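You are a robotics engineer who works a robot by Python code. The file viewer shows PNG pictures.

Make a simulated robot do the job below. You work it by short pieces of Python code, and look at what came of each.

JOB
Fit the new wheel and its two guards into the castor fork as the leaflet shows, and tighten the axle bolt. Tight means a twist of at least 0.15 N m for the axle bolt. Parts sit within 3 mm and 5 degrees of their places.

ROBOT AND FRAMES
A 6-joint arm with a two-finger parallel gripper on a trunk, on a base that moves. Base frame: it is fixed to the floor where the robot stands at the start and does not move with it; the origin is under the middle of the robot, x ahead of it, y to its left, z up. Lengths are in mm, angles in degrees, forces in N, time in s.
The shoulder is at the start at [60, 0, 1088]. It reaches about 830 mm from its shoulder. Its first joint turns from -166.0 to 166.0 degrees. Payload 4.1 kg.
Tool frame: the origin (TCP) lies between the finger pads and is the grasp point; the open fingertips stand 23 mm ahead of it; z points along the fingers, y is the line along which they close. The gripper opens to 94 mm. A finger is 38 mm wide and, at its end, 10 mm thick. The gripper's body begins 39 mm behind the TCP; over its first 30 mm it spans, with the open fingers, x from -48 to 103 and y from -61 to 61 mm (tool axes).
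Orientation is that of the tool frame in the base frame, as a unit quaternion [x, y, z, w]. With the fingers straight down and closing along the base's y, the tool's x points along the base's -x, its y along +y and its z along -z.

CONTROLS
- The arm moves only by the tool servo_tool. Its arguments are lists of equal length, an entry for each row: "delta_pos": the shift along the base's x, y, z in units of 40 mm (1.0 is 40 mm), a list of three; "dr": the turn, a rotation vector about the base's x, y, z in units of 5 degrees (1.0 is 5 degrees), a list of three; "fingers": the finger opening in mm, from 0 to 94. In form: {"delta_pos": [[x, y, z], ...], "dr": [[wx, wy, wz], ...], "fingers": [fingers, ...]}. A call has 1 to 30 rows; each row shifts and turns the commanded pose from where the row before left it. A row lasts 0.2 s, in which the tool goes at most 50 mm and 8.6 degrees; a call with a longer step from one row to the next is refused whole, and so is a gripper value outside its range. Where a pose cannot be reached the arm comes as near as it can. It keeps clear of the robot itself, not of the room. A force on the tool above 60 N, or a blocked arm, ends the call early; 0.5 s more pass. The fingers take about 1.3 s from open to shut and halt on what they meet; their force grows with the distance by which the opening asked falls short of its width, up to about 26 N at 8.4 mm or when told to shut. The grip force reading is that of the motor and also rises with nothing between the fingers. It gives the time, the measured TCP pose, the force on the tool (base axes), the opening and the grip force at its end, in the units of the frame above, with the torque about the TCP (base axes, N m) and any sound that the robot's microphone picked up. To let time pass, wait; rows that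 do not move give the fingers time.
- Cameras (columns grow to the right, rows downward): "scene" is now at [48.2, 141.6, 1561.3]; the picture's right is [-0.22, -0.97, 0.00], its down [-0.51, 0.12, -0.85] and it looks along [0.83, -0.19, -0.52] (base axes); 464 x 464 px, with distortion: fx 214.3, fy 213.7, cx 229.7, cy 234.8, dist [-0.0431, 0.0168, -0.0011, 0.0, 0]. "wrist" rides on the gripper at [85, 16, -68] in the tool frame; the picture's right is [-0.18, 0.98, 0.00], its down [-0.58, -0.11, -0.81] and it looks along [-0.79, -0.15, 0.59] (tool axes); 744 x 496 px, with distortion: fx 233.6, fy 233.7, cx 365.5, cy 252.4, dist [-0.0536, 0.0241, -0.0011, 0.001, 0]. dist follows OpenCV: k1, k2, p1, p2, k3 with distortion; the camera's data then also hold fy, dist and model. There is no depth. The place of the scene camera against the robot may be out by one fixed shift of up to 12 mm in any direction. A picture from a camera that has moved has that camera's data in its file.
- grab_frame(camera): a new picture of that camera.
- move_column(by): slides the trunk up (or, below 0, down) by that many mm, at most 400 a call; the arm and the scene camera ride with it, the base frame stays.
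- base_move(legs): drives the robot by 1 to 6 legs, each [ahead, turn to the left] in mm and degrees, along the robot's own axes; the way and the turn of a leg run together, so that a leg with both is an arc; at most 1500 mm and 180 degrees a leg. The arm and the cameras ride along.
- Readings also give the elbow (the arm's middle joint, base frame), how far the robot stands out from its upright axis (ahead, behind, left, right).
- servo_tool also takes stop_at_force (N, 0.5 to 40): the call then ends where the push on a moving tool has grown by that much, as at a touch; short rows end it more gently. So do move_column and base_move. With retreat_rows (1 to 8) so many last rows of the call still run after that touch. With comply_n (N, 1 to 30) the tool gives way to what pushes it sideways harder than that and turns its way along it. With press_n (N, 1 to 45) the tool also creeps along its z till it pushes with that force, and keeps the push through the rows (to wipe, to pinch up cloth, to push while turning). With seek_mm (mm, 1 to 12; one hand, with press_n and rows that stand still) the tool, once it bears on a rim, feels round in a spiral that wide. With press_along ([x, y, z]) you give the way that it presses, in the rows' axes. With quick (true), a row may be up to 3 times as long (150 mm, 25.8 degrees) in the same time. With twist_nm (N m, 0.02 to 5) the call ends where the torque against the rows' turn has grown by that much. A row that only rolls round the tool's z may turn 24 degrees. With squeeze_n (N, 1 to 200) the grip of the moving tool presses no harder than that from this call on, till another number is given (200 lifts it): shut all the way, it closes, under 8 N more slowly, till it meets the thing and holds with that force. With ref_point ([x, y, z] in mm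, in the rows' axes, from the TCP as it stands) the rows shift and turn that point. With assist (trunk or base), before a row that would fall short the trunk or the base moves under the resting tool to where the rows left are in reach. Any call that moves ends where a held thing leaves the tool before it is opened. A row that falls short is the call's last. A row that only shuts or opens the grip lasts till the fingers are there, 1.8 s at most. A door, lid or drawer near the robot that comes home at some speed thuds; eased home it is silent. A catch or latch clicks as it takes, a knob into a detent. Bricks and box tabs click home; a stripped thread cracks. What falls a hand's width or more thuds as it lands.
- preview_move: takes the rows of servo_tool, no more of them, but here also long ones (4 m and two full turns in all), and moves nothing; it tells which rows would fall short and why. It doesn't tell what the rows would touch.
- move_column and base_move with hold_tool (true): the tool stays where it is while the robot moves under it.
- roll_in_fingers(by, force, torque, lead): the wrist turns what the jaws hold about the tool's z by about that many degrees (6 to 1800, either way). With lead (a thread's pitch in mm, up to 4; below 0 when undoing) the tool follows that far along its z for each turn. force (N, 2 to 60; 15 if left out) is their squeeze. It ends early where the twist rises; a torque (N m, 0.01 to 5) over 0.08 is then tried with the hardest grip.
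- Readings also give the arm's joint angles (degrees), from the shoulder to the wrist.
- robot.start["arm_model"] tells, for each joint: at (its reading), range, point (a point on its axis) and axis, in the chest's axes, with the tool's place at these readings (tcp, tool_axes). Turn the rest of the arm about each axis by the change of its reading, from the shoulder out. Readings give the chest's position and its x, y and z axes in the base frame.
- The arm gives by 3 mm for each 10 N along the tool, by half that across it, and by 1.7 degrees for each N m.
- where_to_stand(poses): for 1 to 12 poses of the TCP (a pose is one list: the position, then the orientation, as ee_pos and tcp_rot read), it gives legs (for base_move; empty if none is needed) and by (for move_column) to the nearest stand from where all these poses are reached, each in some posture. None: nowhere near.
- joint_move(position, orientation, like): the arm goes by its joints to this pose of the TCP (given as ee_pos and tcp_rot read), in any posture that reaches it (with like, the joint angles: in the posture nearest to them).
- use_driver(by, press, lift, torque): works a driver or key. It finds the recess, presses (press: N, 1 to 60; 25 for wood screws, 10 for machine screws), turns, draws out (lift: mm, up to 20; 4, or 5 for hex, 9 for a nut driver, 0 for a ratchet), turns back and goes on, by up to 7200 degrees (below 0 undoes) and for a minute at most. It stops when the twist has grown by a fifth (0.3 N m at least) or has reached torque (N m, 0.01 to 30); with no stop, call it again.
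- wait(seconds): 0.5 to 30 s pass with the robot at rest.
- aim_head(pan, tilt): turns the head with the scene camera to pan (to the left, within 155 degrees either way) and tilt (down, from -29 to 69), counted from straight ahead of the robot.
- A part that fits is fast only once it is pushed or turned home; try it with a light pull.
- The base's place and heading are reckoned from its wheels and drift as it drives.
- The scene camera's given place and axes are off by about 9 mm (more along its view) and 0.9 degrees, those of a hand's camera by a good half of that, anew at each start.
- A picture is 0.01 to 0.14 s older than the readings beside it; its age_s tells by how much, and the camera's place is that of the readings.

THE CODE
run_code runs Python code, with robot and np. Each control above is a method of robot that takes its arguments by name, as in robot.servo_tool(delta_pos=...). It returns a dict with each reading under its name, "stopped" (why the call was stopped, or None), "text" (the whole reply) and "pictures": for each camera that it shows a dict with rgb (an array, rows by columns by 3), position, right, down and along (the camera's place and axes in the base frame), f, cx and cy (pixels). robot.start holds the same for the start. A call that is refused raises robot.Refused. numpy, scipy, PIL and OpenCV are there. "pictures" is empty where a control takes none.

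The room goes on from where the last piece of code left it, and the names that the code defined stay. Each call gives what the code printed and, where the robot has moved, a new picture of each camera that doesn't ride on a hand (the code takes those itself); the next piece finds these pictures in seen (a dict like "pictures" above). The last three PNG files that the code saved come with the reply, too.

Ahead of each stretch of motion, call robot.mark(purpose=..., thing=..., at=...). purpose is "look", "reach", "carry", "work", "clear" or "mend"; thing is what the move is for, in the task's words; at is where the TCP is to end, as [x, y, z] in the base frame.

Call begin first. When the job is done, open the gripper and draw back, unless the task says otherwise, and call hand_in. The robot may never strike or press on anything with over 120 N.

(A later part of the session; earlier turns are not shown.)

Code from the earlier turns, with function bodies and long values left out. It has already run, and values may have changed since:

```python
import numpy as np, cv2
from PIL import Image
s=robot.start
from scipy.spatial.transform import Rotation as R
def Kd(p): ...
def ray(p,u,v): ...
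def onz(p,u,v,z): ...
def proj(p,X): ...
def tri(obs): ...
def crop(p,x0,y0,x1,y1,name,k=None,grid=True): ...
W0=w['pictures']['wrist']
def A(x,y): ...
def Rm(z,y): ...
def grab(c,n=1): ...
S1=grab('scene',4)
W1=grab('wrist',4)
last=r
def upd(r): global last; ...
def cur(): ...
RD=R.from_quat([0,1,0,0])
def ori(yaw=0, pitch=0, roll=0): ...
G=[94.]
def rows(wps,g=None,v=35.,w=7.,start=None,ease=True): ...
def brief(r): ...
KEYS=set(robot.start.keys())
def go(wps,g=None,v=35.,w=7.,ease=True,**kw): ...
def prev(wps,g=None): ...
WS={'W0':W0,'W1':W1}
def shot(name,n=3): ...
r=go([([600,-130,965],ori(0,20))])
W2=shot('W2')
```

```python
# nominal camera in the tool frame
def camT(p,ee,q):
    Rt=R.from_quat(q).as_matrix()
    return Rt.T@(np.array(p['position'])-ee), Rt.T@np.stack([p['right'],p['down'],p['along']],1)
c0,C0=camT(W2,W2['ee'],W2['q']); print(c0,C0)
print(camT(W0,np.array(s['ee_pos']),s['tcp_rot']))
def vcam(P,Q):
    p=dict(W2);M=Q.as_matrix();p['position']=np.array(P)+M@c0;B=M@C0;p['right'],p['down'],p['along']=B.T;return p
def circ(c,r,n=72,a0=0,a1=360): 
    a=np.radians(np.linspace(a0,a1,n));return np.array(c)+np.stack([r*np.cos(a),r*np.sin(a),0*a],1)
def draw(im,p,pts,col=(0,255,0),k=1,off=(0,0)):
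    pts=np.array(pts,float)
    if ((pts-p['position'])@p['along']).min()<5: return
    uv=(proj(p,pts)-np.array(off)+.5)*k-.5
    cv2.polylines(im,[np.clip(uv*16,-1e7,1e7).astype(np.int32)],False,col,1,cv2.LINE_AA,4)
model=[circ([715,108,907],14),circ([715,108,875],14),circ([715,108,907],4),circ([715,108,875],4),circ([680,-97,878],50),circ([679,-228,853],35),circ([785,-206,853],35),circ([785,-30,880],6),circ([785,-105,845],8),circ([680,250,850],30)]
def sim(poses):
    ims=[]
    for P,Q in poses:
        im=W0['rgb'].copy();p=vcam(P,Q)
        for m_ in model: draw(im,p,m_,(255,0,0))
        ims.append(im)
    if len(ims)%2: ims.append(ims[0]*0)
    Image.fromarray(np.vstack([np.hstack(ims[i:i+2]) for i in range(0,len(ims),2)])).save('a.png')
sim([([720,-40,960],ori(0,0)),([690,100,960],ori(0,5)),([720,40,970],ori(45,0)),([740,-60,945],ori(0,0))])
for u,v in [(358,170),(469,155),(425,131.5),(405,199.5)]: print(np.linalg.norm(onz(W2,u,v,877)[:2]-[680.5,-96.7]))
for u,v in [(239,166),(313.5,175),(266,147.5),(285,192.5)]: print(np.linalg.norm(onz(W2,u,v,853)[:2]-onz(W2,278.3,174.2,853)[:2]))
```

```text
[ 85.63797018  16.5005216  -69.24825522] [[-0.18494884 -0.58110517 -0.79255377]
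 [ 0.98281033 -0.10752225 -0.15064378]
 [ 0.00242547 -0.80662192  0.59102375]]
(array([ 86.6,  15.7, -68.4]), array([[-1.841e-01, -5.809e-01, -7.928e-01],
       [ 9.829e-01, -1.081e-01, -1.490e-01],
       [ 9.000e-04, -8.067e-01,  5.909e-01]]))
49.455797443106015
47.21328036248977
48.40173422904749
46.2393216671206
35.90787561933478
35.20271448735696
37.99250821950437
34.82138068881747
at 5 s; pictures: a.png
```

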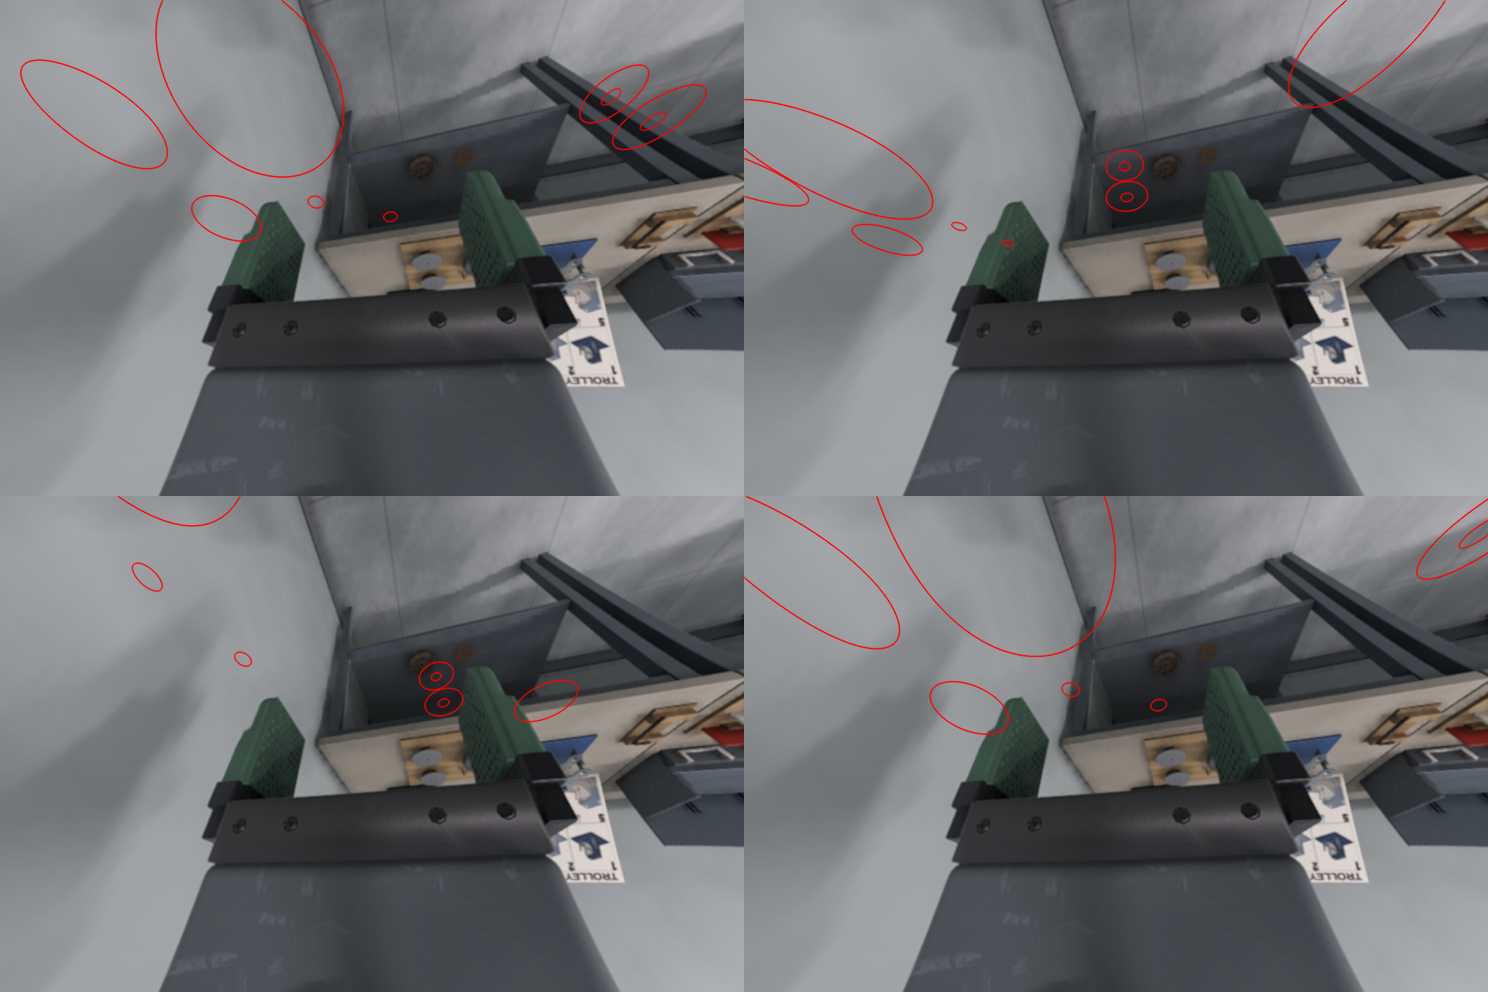

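```python
robot.mark(purpose='look',thing='castor fork',at=[680,105,948])
r=go([([680,105,948],ori(5,0))])
W3=shot('W3'); print(camT(W3,W3['ee'],W3['q']))
crop(W3,295,110,475,300,'a.png')
crop(W3,540,0,744,200,'b.png')
```

```text
t 7.6 pos [679.4, 106.1, 946.9] q [-0.044, 0.999, -0.001, 0.002] F [0.0, 0.3, -0.3] M [-0.01, 0.0, -0.02] g 94.2 0.0 J [-15.0, 25.3, 0.0, 113.7, -0.3, 40.8, 10.1] stop None {"joints allow a turn about the tool's z of": [160.0, -180.0]}
(array([ 83.44438617,  15.87126293, -69.56132136]), array([[-0.18273965, -0.5823082 , -0.79208825],
       [ 0.98324698, -0.10627754, -0.1486384 ],
       [ 0.00237651, -0.80600121,  0.59202474]]))
at 8 s; pictures: scene, w.png, a.png, b.png
```

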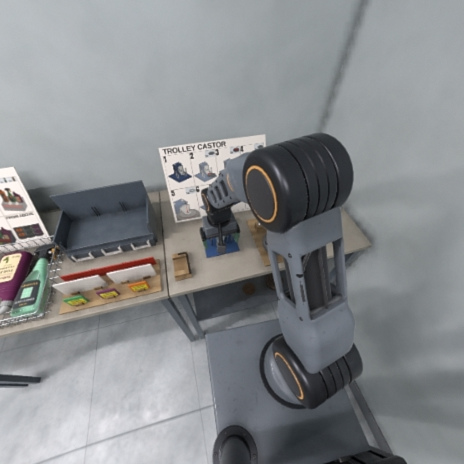

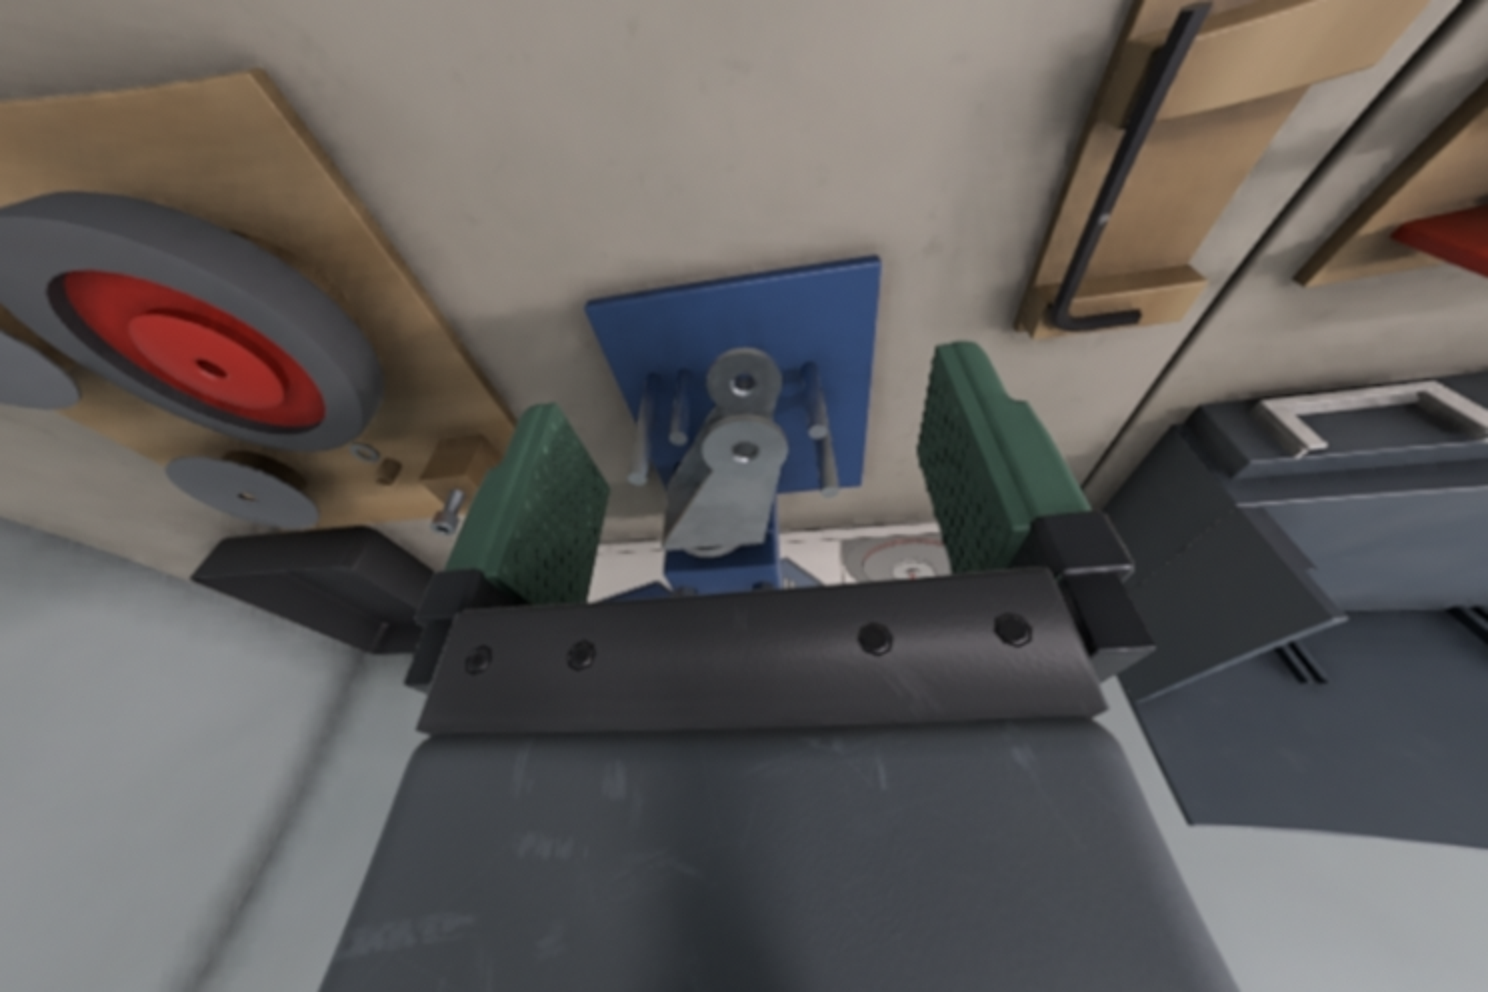

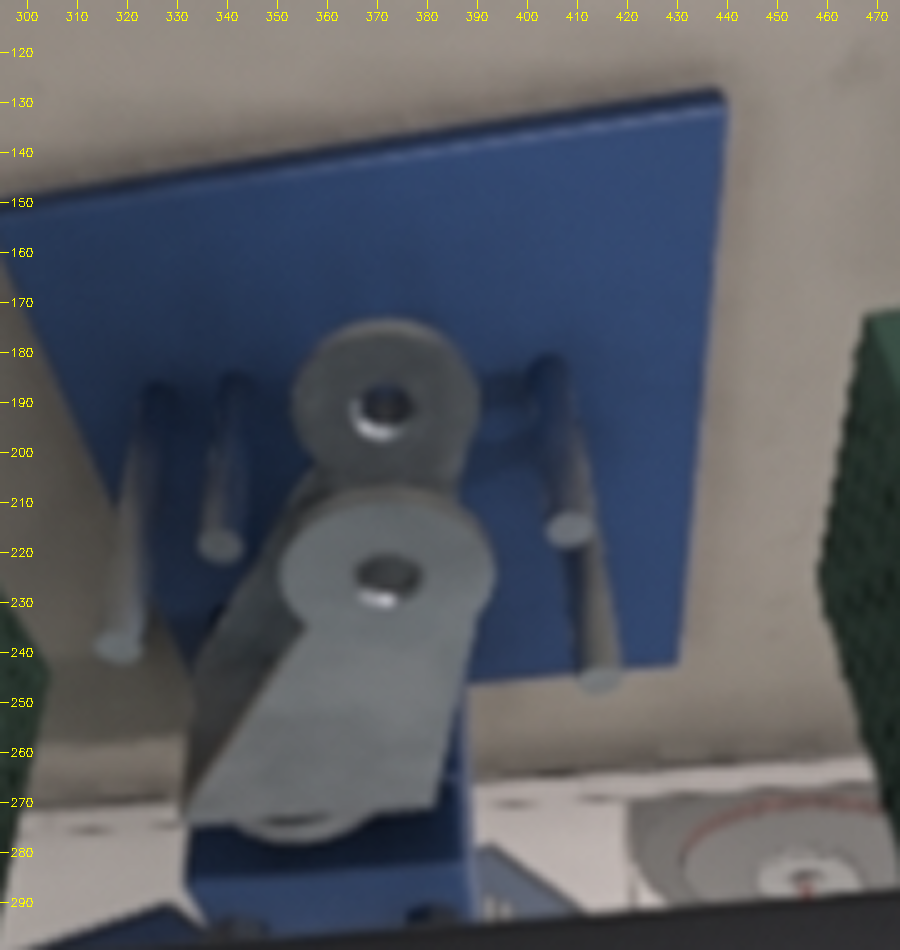

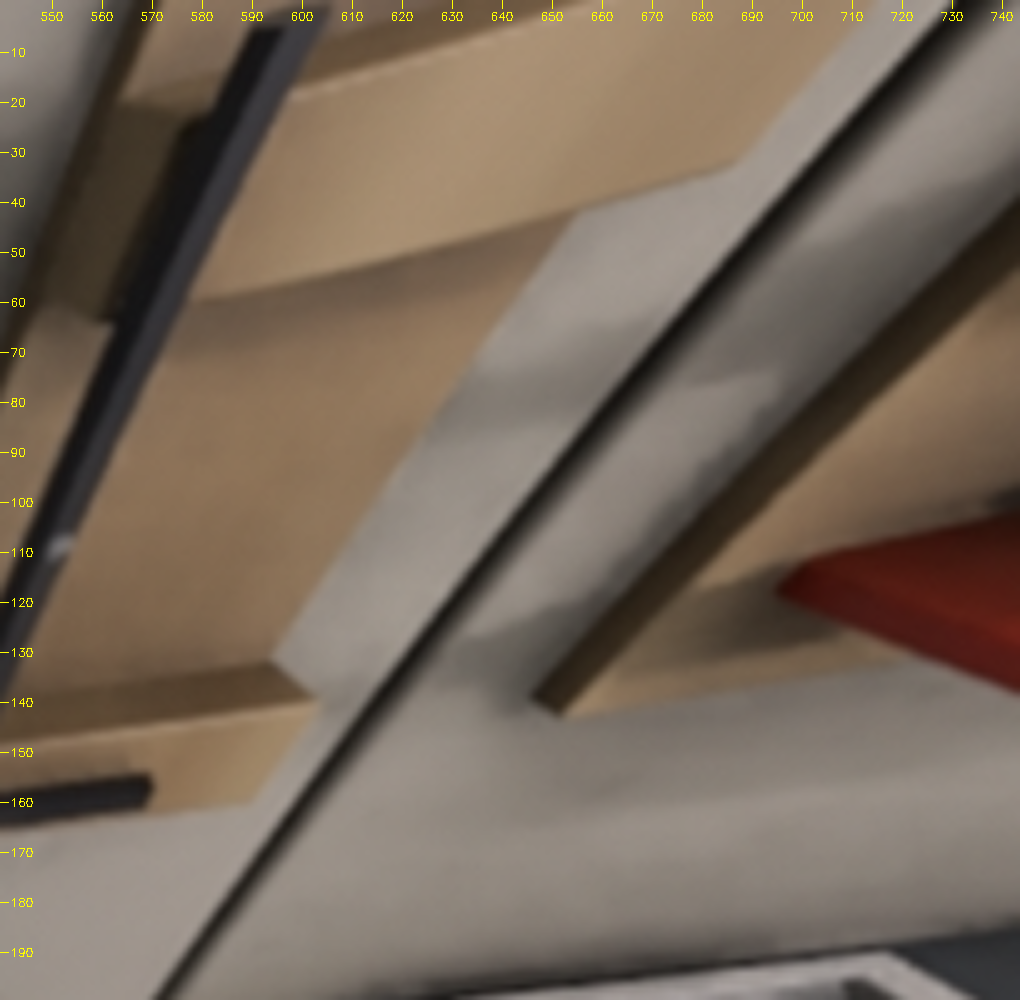

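```python
def multi(items,name='a.png',h=12,k=12,cols=4):
    ims=[]
    for it in items:
        p,u,v=it[:3]; p=WS[p] if isinstance(p,str) else p
        M=np.array([[k,0,h*k-k*u],[0,k,h*k-k*v]],float)
        c=cv2.warpAffine(p['rgb'],M,(2*h*k,2*h*k),flags=cv2.INTER_CUBIC).astype(float)
        lo,hi=np.percentile(c,[0.3,99.7]);c=np.ascontiguousarray(np.clip((c-lo)/(hi-lo)*255,0,255).astype(np.uint8))
        m=h*k
        for a,b in((-14,-4),(4,14)):
            cv2.line(c,(m+a,m),(m+b,m),(0,255,0),1);cv2.line(c,(m,m+a),(m,m+b),(0,255,0),1)
        cv2.putText(c,(it[3]+' ' if len(it)>3 else '')+(it[0] if isinstance(it[0],str) else '')+' %.1f,%.1f'%(u,v),(3,12),0,.42,(255,255,0),1)
        c[-1]=255;c[:,-1]=255;ims.append(c)
    while len(ims)%cols: ims.append(ims[0]*0)
    Image.fromarray(np.vstack([np.hstack(ims[i:i+cols]) for i in range(0,len(ims),cols)])).save(name)
W0['ee']=np.array(s['ee_pos']);W0['q']=np.array(s['tcp_rot']);W1['ee']=np.array([496.6,-301.85,1096.7]);W1['q']=np.array([-0.001,1,0,0])
print(camT(W1,W1['ee'],W1['q']))
F={'wheel':{'W1':(517.2,190),'W2':(413,174.6),'W3':(105.3,184.3)},
'top':{'W1':(672,201),'W2':(654,191.3),'W3':(372.2,225.7)},
'low':{'W1':(652.5,185.3),'W2':(638,156.7),'W3':(371,191.8)},
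'pFR':{'W1':(588.5,168),'W2':(548,121.5),'W3':(293,153.5)},
'pFL':{'W0':(596,238.5),'W1':(694,147.3),'W3':(440.3,130.7)},
'mFL':{'W1':(562,124.5),'W2':(491,39.5),'W3':(124.5,35.5)},
'mFR':{'W0':(400,244),'W1':(390,162),'W2':(193.5,131)},
'gA':{'W0':(427,261),'W1':(428.3,190),'W2':(278,174.2)},
'gB':{'W1':(438,230.5),'W2':(332,216.1),'W3':(123.5,248)},
'postTR':{'W2':(567.5,200.5),'W3':(318.3,239.2)},
'postSL':{'W2':(649.5,170),'W3':(408.6,215.5)},
'postTL':{'W1':(667,211.7),'W3':(414.6,245.8)},
'bolt':{'W2':(439,223),'W3':(222,263)}}
its=[(w_,u,v,n) for n,d in F.items() for w_,(u,v) in d.items()]
multi(its[:12],'a.png');multi(its[12:24],'b.png');multi(its[24:],'c.png')
```

```text
(array([ 84.66773063,  16.21936773, -69.        ]), array([[-1.84965832e-01, -5.80982238e-01, -7.92603214e-01],
       [ 9.82732034e-01, -1.09462182e-01, -1.49185503e-01],
       [-1.00000000e-04, -8.06500000e-01,  5.91200000e-01]]))
at 8 s; pictures: a.png, b.png, c.png
```

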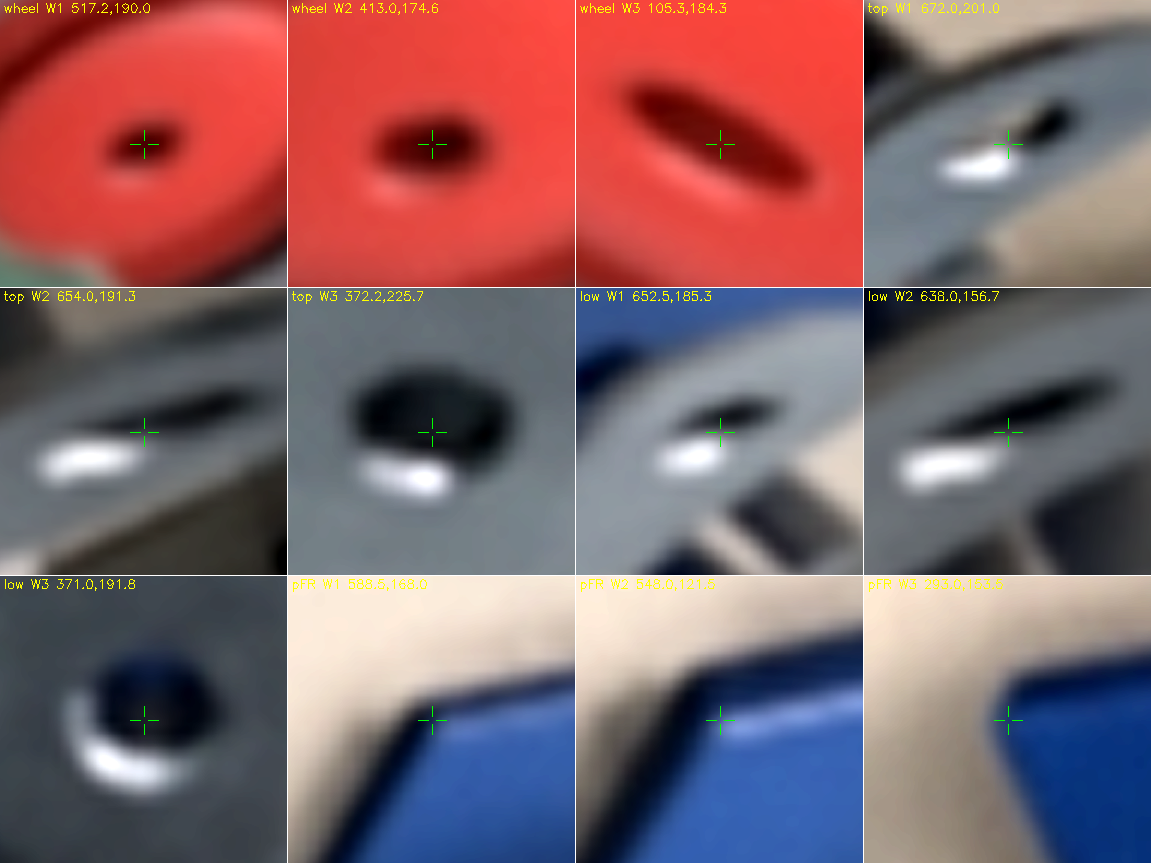

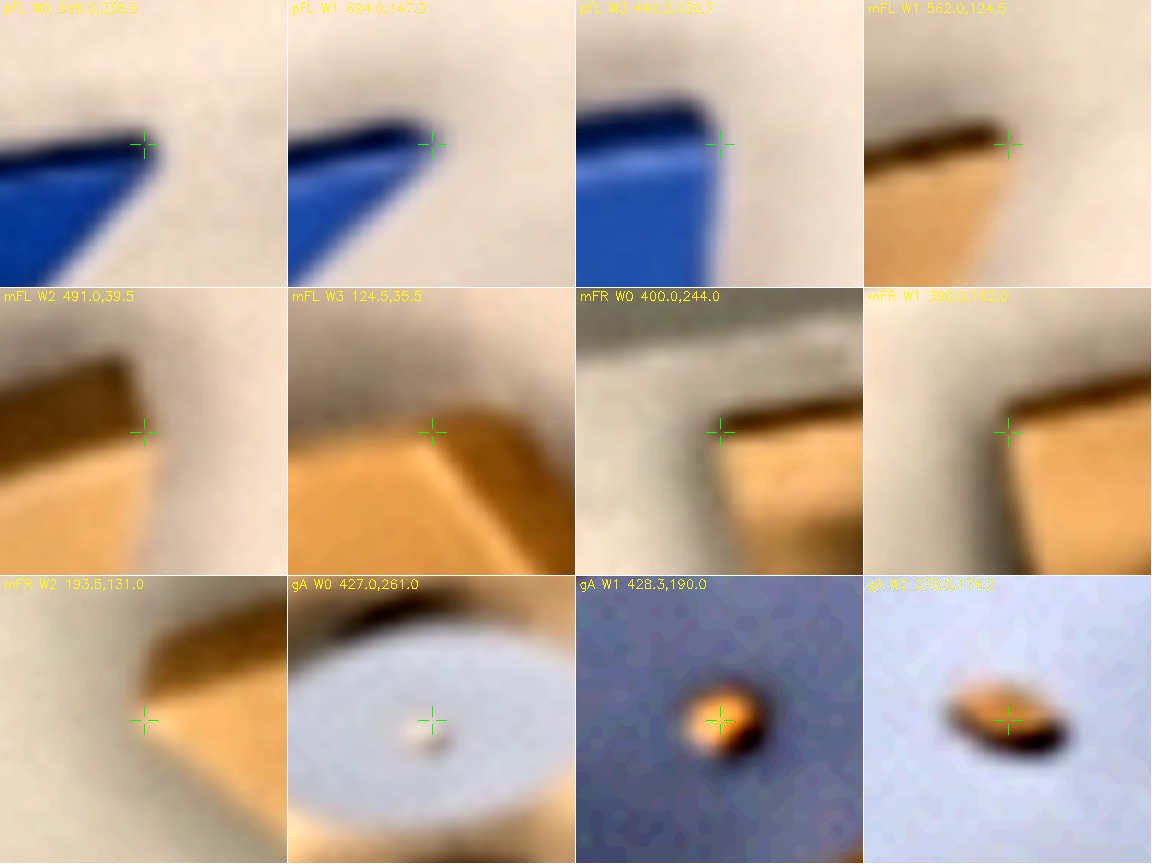

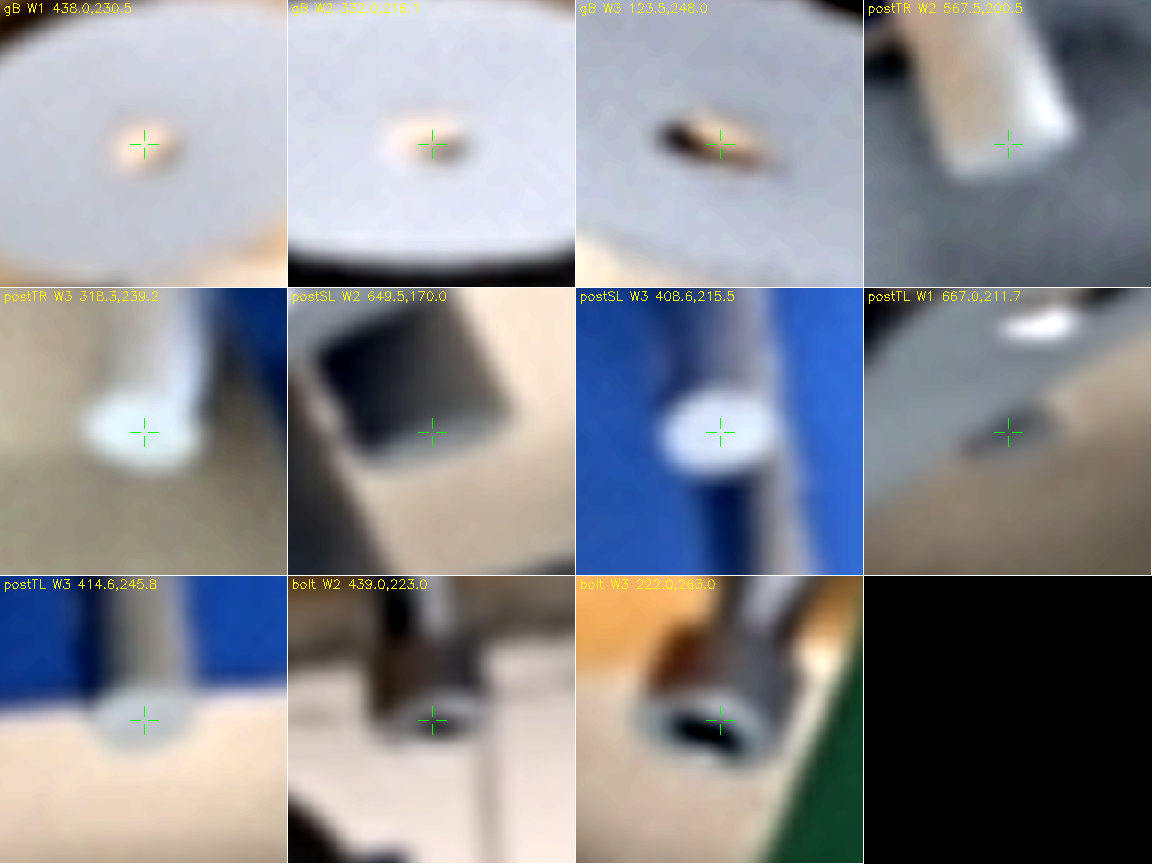

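```python
g_=(255*(W3['rgb']/255.)**0.6).astype(np.uint8)
crop(g_,195,190,325,375,'a.png',k=6)
crop(g_,440,160,590,365,'b.png',k=5)
```

```text
at 8 s; pictures: a.png, b.png
```

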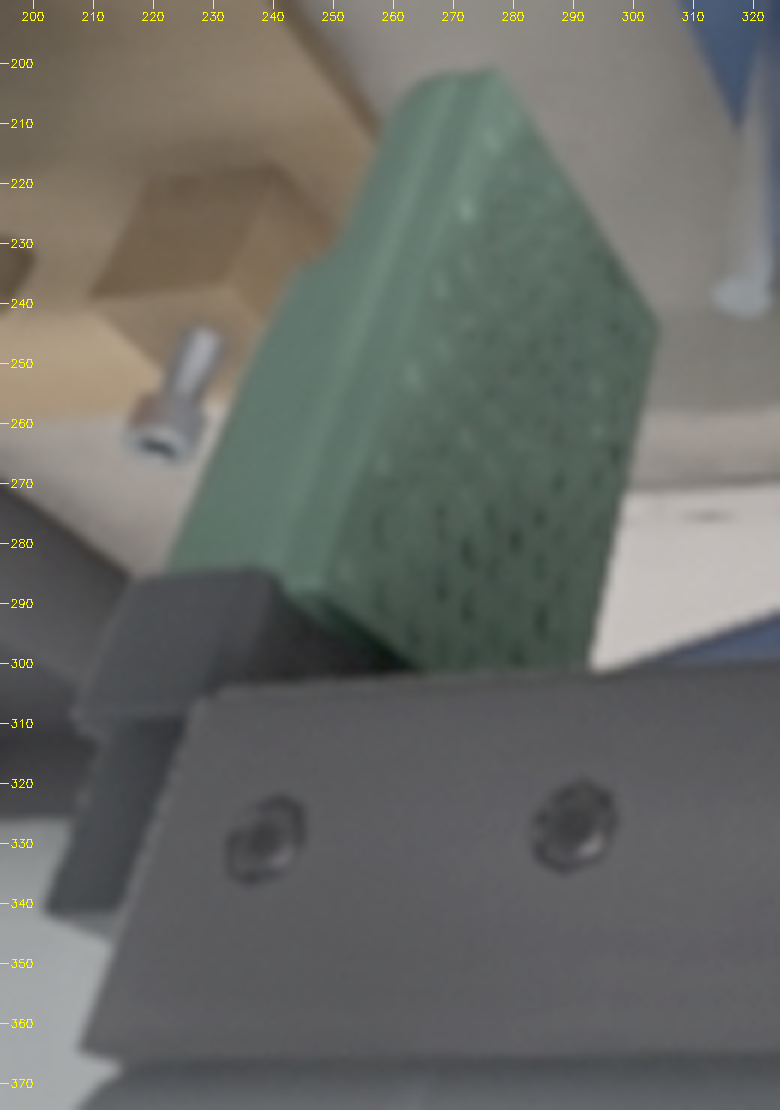

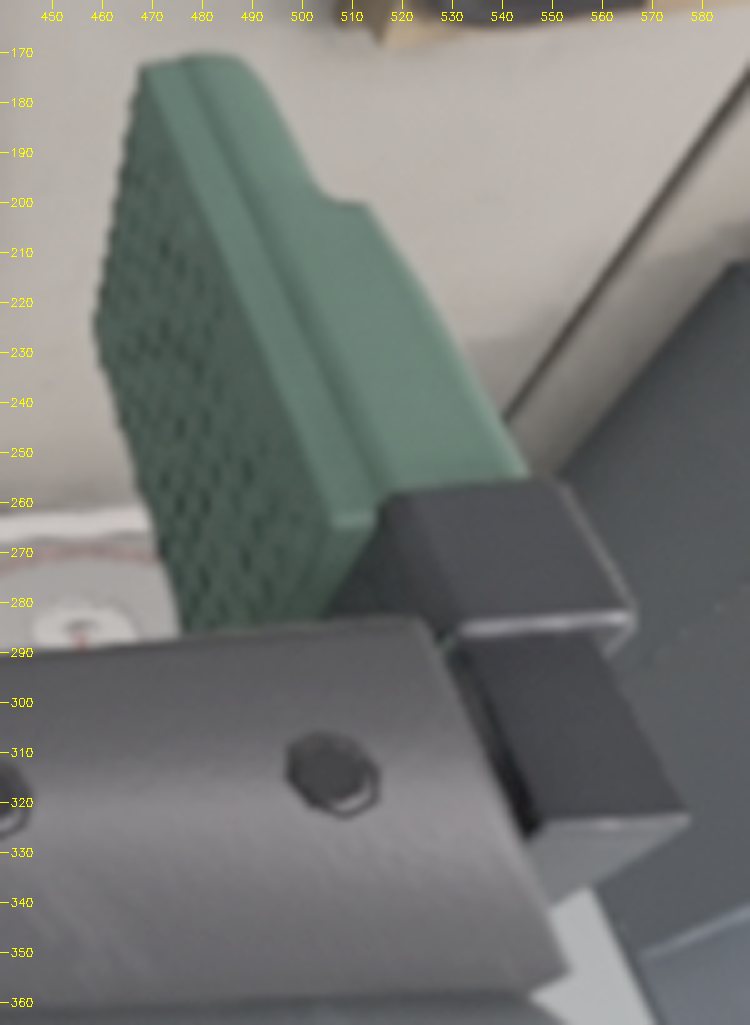

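```python
from scipy.optimize import least_squares
F={'wheel':{'W1':(517.2,190.4),'W2':(412.7,175.5),'W3':(104.5,184.5)},
'top':{'W1':(671.9,200.8),'W2':(654.3,191.4),'W3':(372.1,225.7)},
'low':{'W1':(652.6,185.4),'W2':(638,156.7),'W3':(371,191.8)},
'pFR':{'W1':(588.5,168.7),'W2':(548,122.3),'W3':(292,153.6)},
'pFL':{'W0':(597.3,240),'W1':(695,147.4),'W3':(440.2,131.2)},
'mFL':{'W1':(562.7,124.5),'W2':(492,40),'W3':(123.3,36)},
'mFR':{'W0':(399.7,244.5),'W1':(389.8,161.5),'W2':(193,130.2)},
'gA':{'W0':(426.6,262.3),'W1':(428.6,190.2),'W2':(277.8,174.1)},
'gB':{'W1':(438.2,230.6),'W2':(331.7,216.0),'W3':(123.3,248)},
'postTR':{'W2':(567.8,201.3),'W3':(318.1,239.2)},
'postSL':{'W2':(650,170.8),'W3':(408.6,215.5)},
'postTL':{'W1':(667.2,211.6),'W3':(414.4,245.7)},
'bolt':{'W2':(439,222.8),'W3':(220.7,263.7)}}
CN=np.mean([camT(WS[k],WS[k]['ee'],WS[k]['q'])[1] for k in WS],0);U,_,Vt=np.linalg.svd(CN);CN=U@Vt
cN=np.array([85.,16,-68.3])
def toolpose(p,mode):
    B=np.stack([p['right'],p['down'],p['along']],1);U,_,Vt=np.linalg.svd(B);M=U@Vt@CN.T
    return (np.array(p['position'])-M@cN if mode=='cam' else p['ee']),M
def mk(P,M,x):
    p=dict(f=233.6,fy=233.7,cx=365.5,cy=252.4,dist=W0['dist']);p['position']=P+M@(cN+x[:3]);B=M@R.from_rotvec(np.radians(x[3:6])).as_matrix()@CN;p['right'],p['down'],p['along']=B.T;return p
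GP=[((1,-1,0),(277.7,200.8)),((-1,-1,0),(304.7,243.8)),((1,-1,1),(248.5,288.5)),((1,1,0),(467.6,172.8)),((-1,1,0),(458.2,224)),((1,1,1),(506,264.3))]
SY=[((238.7,329.6),(506.4,314.6)),((290.2,327.3),(437.5,319)),((207,364.6),(554.2,353.7)),((201.5,341.7),(577.8,323.4))]
def BA(mode,sp=0.5,sr=0.05,verbose=True,fing=True):
    names=list(F);views=sorted({w for d in F.values() for w in d})
    X0=[tri([(WS[w],*uv) for w,uv in F[n].items()])[0] for n in names]
    x0=np.r_[np.zeros(6),19,23,-23,np.ravel([[25,35,-50]]*4),np.zeros(6*len(views)),np.ravel(X0)];o=21;o2=o+6*len(views)
    TP={w:toolpose(WS[w],mode) for w in views}
    def cams(x): return {w:mk(TP[w][0]+x[o+6*i:o+6*i+3],R.from_rotvec(np.radians(x[o+6*i+3:o+6*i+6])).as_matrix()@TP[w][1],x) for i,w in enumerate(views)}
    def res(x,parts=False):
        cs=cams(x);X=x[o2:].reshape(-1,3)
        r1=np.concatenate([proj(cs[w],X[i])[0]-uv for i,n in enumerate(names) for w,uv in F[n].items()])/0.4
        pc=mk(np.zeros(3),np.eye(3),x)
        r2=np.concatenate([proj(pc,[a*x[6],b*47.1,x[8] if c else x[7]])[0]-uv for (a,b,c),uv in GP]+[proj(pc,x[9+3*i:12+3*i]*[1,sg,1])[0]-SY[i][j] for i in range(4) for j,sg in((0,-1),(1,1))])/(0.7 if fing else 1e3)
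        r3=np.r_[x[:3]/3.5,x[3:6]/0.35,(x[6]-19)/.5,(x[7]-23)/.4]
        r4=np.concatenate([x[o+6*i:o+6*i+6]/(np.array([3,3,1,.1,.1,.2]) if w=='W0' else np.array([sp]*3+[sr]*3)) for i,w in enumerate(views)])
        return (r1,r2,r3,r4) if parts else np.r_[r1,r2,r3,r4]
    so=least_squares(res,x0);x=so.x
    sd=np.sqrt(np.diag(np.linalg.pinv(so.jac.T@so.jac)))
    X=dict(zip(names,x[o2:].reshape(-1,3)))
    if verbose:
        print(mode,'cost',[round(float((r_**2).sum()),1) for r_ in res(x,True)],'cal',x[:9].round(2),'sd',sd[:6].round(2))
        for i,w in enumerate(views): print(' ',w,x[o+6*i:o+6*i+6].round(2))
        print({n:v.round(1).tolist() for n,v in X.items()})
    return x[:6],X,cams(x)
np.set_printoptions(suppress=True,linewidth=160)
for mode in('cam','ee'):
    BA(mode); BA(mode,fing=False)
```

```text
cam cost [11.4, 5.9, 8.0, 2.9] cal [  4.23  -1.88  -1.24   0.44   0.04   0.34  18.05  22.97 -27.66] sd [0.36 0.23 0.6  0.07 0.16 0.09]
  W0 [-0.45 -0.2   0.2  -0.01 -0.01  0.1 ]
  W1 [ 0.11  0.11 -0.03 -0.01 -0.    0.02]
  W2 [-0.13 -0.14 -0.5   0.    0.01 -0.01]
  W3 [ 0.03  0.04  0.47 -0.01 -0.   -0.01]
{'wheel': [680.1, -100.8, 875.3], 'top': [712.2, 103.4, 906.2], 'low': [711.2, 102.8, 870.8], 'pFR': [697.4, 33.7, 827.1], 'pFL': [689.3, 161.1, 827.8], 'mFL': [611.9, -43.4, 826.6], 'mFR': [627.5, -292.4, 826.2], 'gA': [675.5, -233.5, 852.0], 'gB': [783.0, -212.0, 852.1], 'postTR': [737.8, 55.9, 894.0], 'postSL': [738.1, 133.3, 872.7], 'postTL': [754.1, 137.0, 893.5], 'bolt': [782.8, -67.6, 882.7]}
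cam cost [10.9, 0.0, 5.1, 1.6] cal [  4.87   0.24  -1.69   0.53  -0.02   0.29  19.    23.   -28.36] sd [1.86 3.44 2.   0.15 0.23 0.13]
  W0 [-0.53 -0.36  0.15 -0.01 -0.    0.09]
  W1 [ 0.12  0.12  0.02 -0.   -0.01  0.01]
  W2 [-0.05 -0.18 -0.33  0.    0.01 -0.01]
  W3 [-0.06  0.07  0.27 -0.    0.   -0.02]
{'wheel': [679.6, -98.9, 875.9], 'top': [711.6, 105.5, 906.5], 'low': [710.6, 104.8, 871.0], 'pFR': [696.9, 35.5, 827.5], 'pFL': [688.7, 163.1, 827.8], 'mFL': [611.4, -41.6, 827.0], 'mFR': [627.2, -290.6, 827.0], 'gA': [675.0, -231.7, 852.7], 'gB': [782.6, -210.1, 853.0], 'postTR': [737.2, 57.9, 894.3], 'postSL': [737.5, 135.4, 872.8], 'postTL': [753.5, 139.1, 893.7], 'bolt': [782.3, -65.6, 883.3]}
ee cost [12.9, 7.2, 7.8, 11.5] cal [  4.27  -2.08  -1.73   0.43   0.11   0.23  18.08  22.78 -28.04] sd [0.36 0.23 0.6  0.07 0.16 0.09]
  W0 [-1.52 -1.09  0.   -0.02  0.01  0.09]
  W1 [ 0.46  0.04 -0.06 -0.02 -0.02  0.01]
  W2 [-0.99  0.12 -0.66  0.01  0.03  0.  ]
  W3 [ 0.57 -0.13  0.72 -0.01 -0.01 -0.  ]
{'wheel': [679.3, -100.8, 874.9], 'top': [711.1, 103.2, 905.6], 'low': [710.1, 102.6, 870.3], 'pFR': [696.3, 33.5, 826.7], 'pFL': [688.0, 160.8, 827.4], 'mFL': [611.1, -43.7, 826.4], 'mFR': [627.5, -292.5, 825.7], 'gA': [675.2, -233.5, 851.4], 'gB': [782.4, -211.8, 851.6], 'postTR': [736.7, 55.7, 893.4], 'postSL': [736.9, 133.2, 872.0], 'postTL': [752.8, 136.9, 892.9], 'bolt': [781.8, -67.5, 882.2]}
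ee cost [11.0, 0.0, 7.5, 2.6] cal [  4.59  -0.55  -5.71   0.59   0.02   0.17  19.    23.   -32.42] sd [1.86 3.44 2.   0.15 0.23 0.13]
  W0 [-1.94 -1.27 -0.05 -0.02  0.02  0.1 ]
  W1 [ 0.23  0.09  0.03 -0.01 -0.01  0.01]
  W2 [-0.29 -0.03 -0.32  0.01  0.01 -0.  ]
  W3 [ 0.11 -0.03  0.3  -0.   -0.   -0.01]
{'wheel': [679.0, -99.8, 878.9], 'top': [710.7, 104.6, 909.1], 'low': [709.7, 103.9, 873.7], 'pFR': [696.0, 34.5, 830.3], 'pFL': [687.6, 162.1, 830.4], 'mFL': [610.6, -42.8, 830.1], 'mFR': [626.9, -291.6, 830.5], 'gA': [674.6, -232.6, 856.1], 'gB': [782.2, -210.8, 856.1], 'postTR': [736.4, 57.1, 897.1], 'postSL': [736.6, 134.6, 875.4], 'postTL': [752.5, 138.4, 896.3], 'bolt': [781.6, -66.4, 886.3]}
at 8 s; pictures: none, as the robot has not moved
```

```python
cal,X,CS=BA('cam',verbose=False)
def C(name):
    p=dict(CS[name]) if name in CS else mk(*toolpose(WS[name],'cam'),cal)
    p['rgb']=WS[name]['rgb'];return p
def over(name,curves,box,out='a.png',k=None,gam=0.8):
    p=C(name) if isinstance(name,str) else name;x0,y0,x1,y1=box
    if k is None: k=max(1,int(min(1300/(x1-x0),1000/(y1-y0))))
    im=(255*(p['rgb']/255.)**gam).astype(np.uint8)
    crop(im,x0,y0,x1,y1,out,k);c=np.array(Image.open(out))
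    cols=[(0,255,0),(255,255,0),(0,255,255),(255,0,255),(255,128,0),(255,255,255)]
    for i,cv_ in enumerate(curves):
        uv=(proj(p,cv_)-[x0,y0]+.5)*k-.5
        for a in uv:
            if abs(a).max()<5000: cv2.circle(c,tuple((a*16).astype(int).tolist()),14,cols[i%6],-1,cv2.LINE_AA,4)
    Image.fromarray(c).save(out)
from scipy.ndimage import map_coordinates,gaussian_filter
def edges(p,pts,rng=3,minc=4):
    uv=proj(p,pts);t=np.gradient(uv,axis=0);n=np.stack([-t[:,1],t[:,0]],1);n/=np.linalg.norm(n,axis=1)[:,None]
    im=p['rgb'].astype(float);ss=np.arange(-rng,rng+.01,.1);out=[]
    for a,b in zip(uv,n):
        if not(4<a[0]<im.shape[1]-4 and 4<a[1]<im.shape[0]-4): continue
        x0,y0=max(int(a[0])-14,0),max(int(a[1])-14,0);sub=im[y0:y0+29,x0:x0+29]
        f=lambda d:np.stack([map_coordinates(sub[...,c],[a[1]-y0+(ss+d)*b[1],a[0]-x0+(ss+d)*b[0]],order=3,mode='nearest') for c in range(3)],1)
        g=np.linalg.norm(f(.8)-f(-.8),axis=1);i=g.argmax()
        if 0<i<len(ss)-1 and g[i]>minc: out.append(a+ss[i]*b)
    return np.array(out)
def fitcirc(views,c,r,fix=(),rng=3,it=2,verbose=True):
    # views: {name:(a0,a1) or list}
    x=np.r_[c,r].astype(float);fr=[i for i in range(4) if i not in fix]
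    for k in range(it):
        O=[];D=[]
        for w,arcs in views.items():
            p=C(w)
            for a0,a1 in (arcs if isinstance(arcs,list) else [arcs]):
                for u,v in edges(p,circ(x[:3],x[3],max(4,int((a1-a0)/5)),a0,a1),rng if k==0 else min(rng,1.8)):
                    o,d=ray(p,u,v);O.append(o);D.append(d)
        O=np.array(O);D=np.array(D)
        def res(y):
            z=x.copy();z[fr]=y;t=(z[2]-O[:,2])/D[:,2];P=O+D*t[:,None];v=P-z[:3];rr=np.linalg.norm(v,axis=1);n=v/rr[:,None]
            T=np.cross([0,0,1],n);m=np.cross(D,T);m/=np.linalg.norm(m,axis=1)[:,None]
            return (rr-z[3])*np.abs((m*n).sum(1))/t*233
        so=least_squares(res,x[fr],loss='soft_l1',f_scale=.3);x[fr]=so.x
    if verbose: print(x.round(2),'n',len(O),'med',np.median(abs(so.fun)).round(2))
    return x
print('gA');gA=fitcirc({'W1':(0,360),'W2':(0,360)},X['gA'],36)
print('gB');gB=fitcirc({'W1':(0,360),'W2':(0,360),'W3':(0,360)},X['gB'],36)
print('top');tp=fitcirc({'W3':(40,290)},X['top'],15,fix=(2,))
print('low');lw=fitcirc({'W3':(40,290)},X['low'],15,fix=(2,))
wc=X['wheel'];cz=lambda c,z:[c[0],c[1],z]
wm=[circ(cz(wc,875.3),20),circ(cz(wc,875),35),circ(cz(wc,875),50),circ(cz(wc,850),50),circ(cz(wc,826.5),30)]
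over('W2',wm,(345,100,480,210),'a.png');over('W3',wm,(0,85,200,235),'b.png')
ax=np.array([711.7,103.1,0])
over('W2',[circ(cz(ax,906),15),circ(cz(ax,903),15),circ(cz(ax,871),15),circ(cz(ax,868),15)],(600,125,700,215),'c.png')
for u,v in [(9,151),(200,89),(400,22),(460,3)]: print(onz(C('W2'),u,v,820.5))
pc=mk(np.zeros(3),np.eye(3),cal)
for a,b in SY+[((207,376),(558,366)),((163,490),(616,490))]:
    o,d1=ray(pc,*a);_,d2=ray(pc,*b);t=np.linalg.lstsq(np.stack([d1,-d2*[1,-1,1]],1),o*[1,-1,1]-o,rcond=None)[0];print((o+d1*t[0]).round(1))
```

```text
gA
[ 675.36 -233.49  851.59   36.05] n 144 med 0.09
gB
[ 784.27 -212.63  851.25   36.4 ] n 204 med 0.31
top
[711.85 103.42 906.23  15.08] n 40 med 0.12
low
[709.31 103.54 870.82  14.97] n 49 med 0.38
[ 618.96704902 -487.11456279  820.5       ]
[ 600.51814808 -258.75433348  820.5       ]
[ 592.31678644 -102.84249635  820.5       ]
[591.14332406 -66.9080992  820.5       ]
[ 26.  -38.8 -47.1]
[ 25.8 -21.4 -47. ]
[ 25.7 -46.1 -57.1]
[ 18.6 -58.6 -48.2]
[ 23.3 -47.  -59.8]
[ 25.2 -45.3 -82.9]
at 8 s; pictures: a.png, b.png, c.png
```

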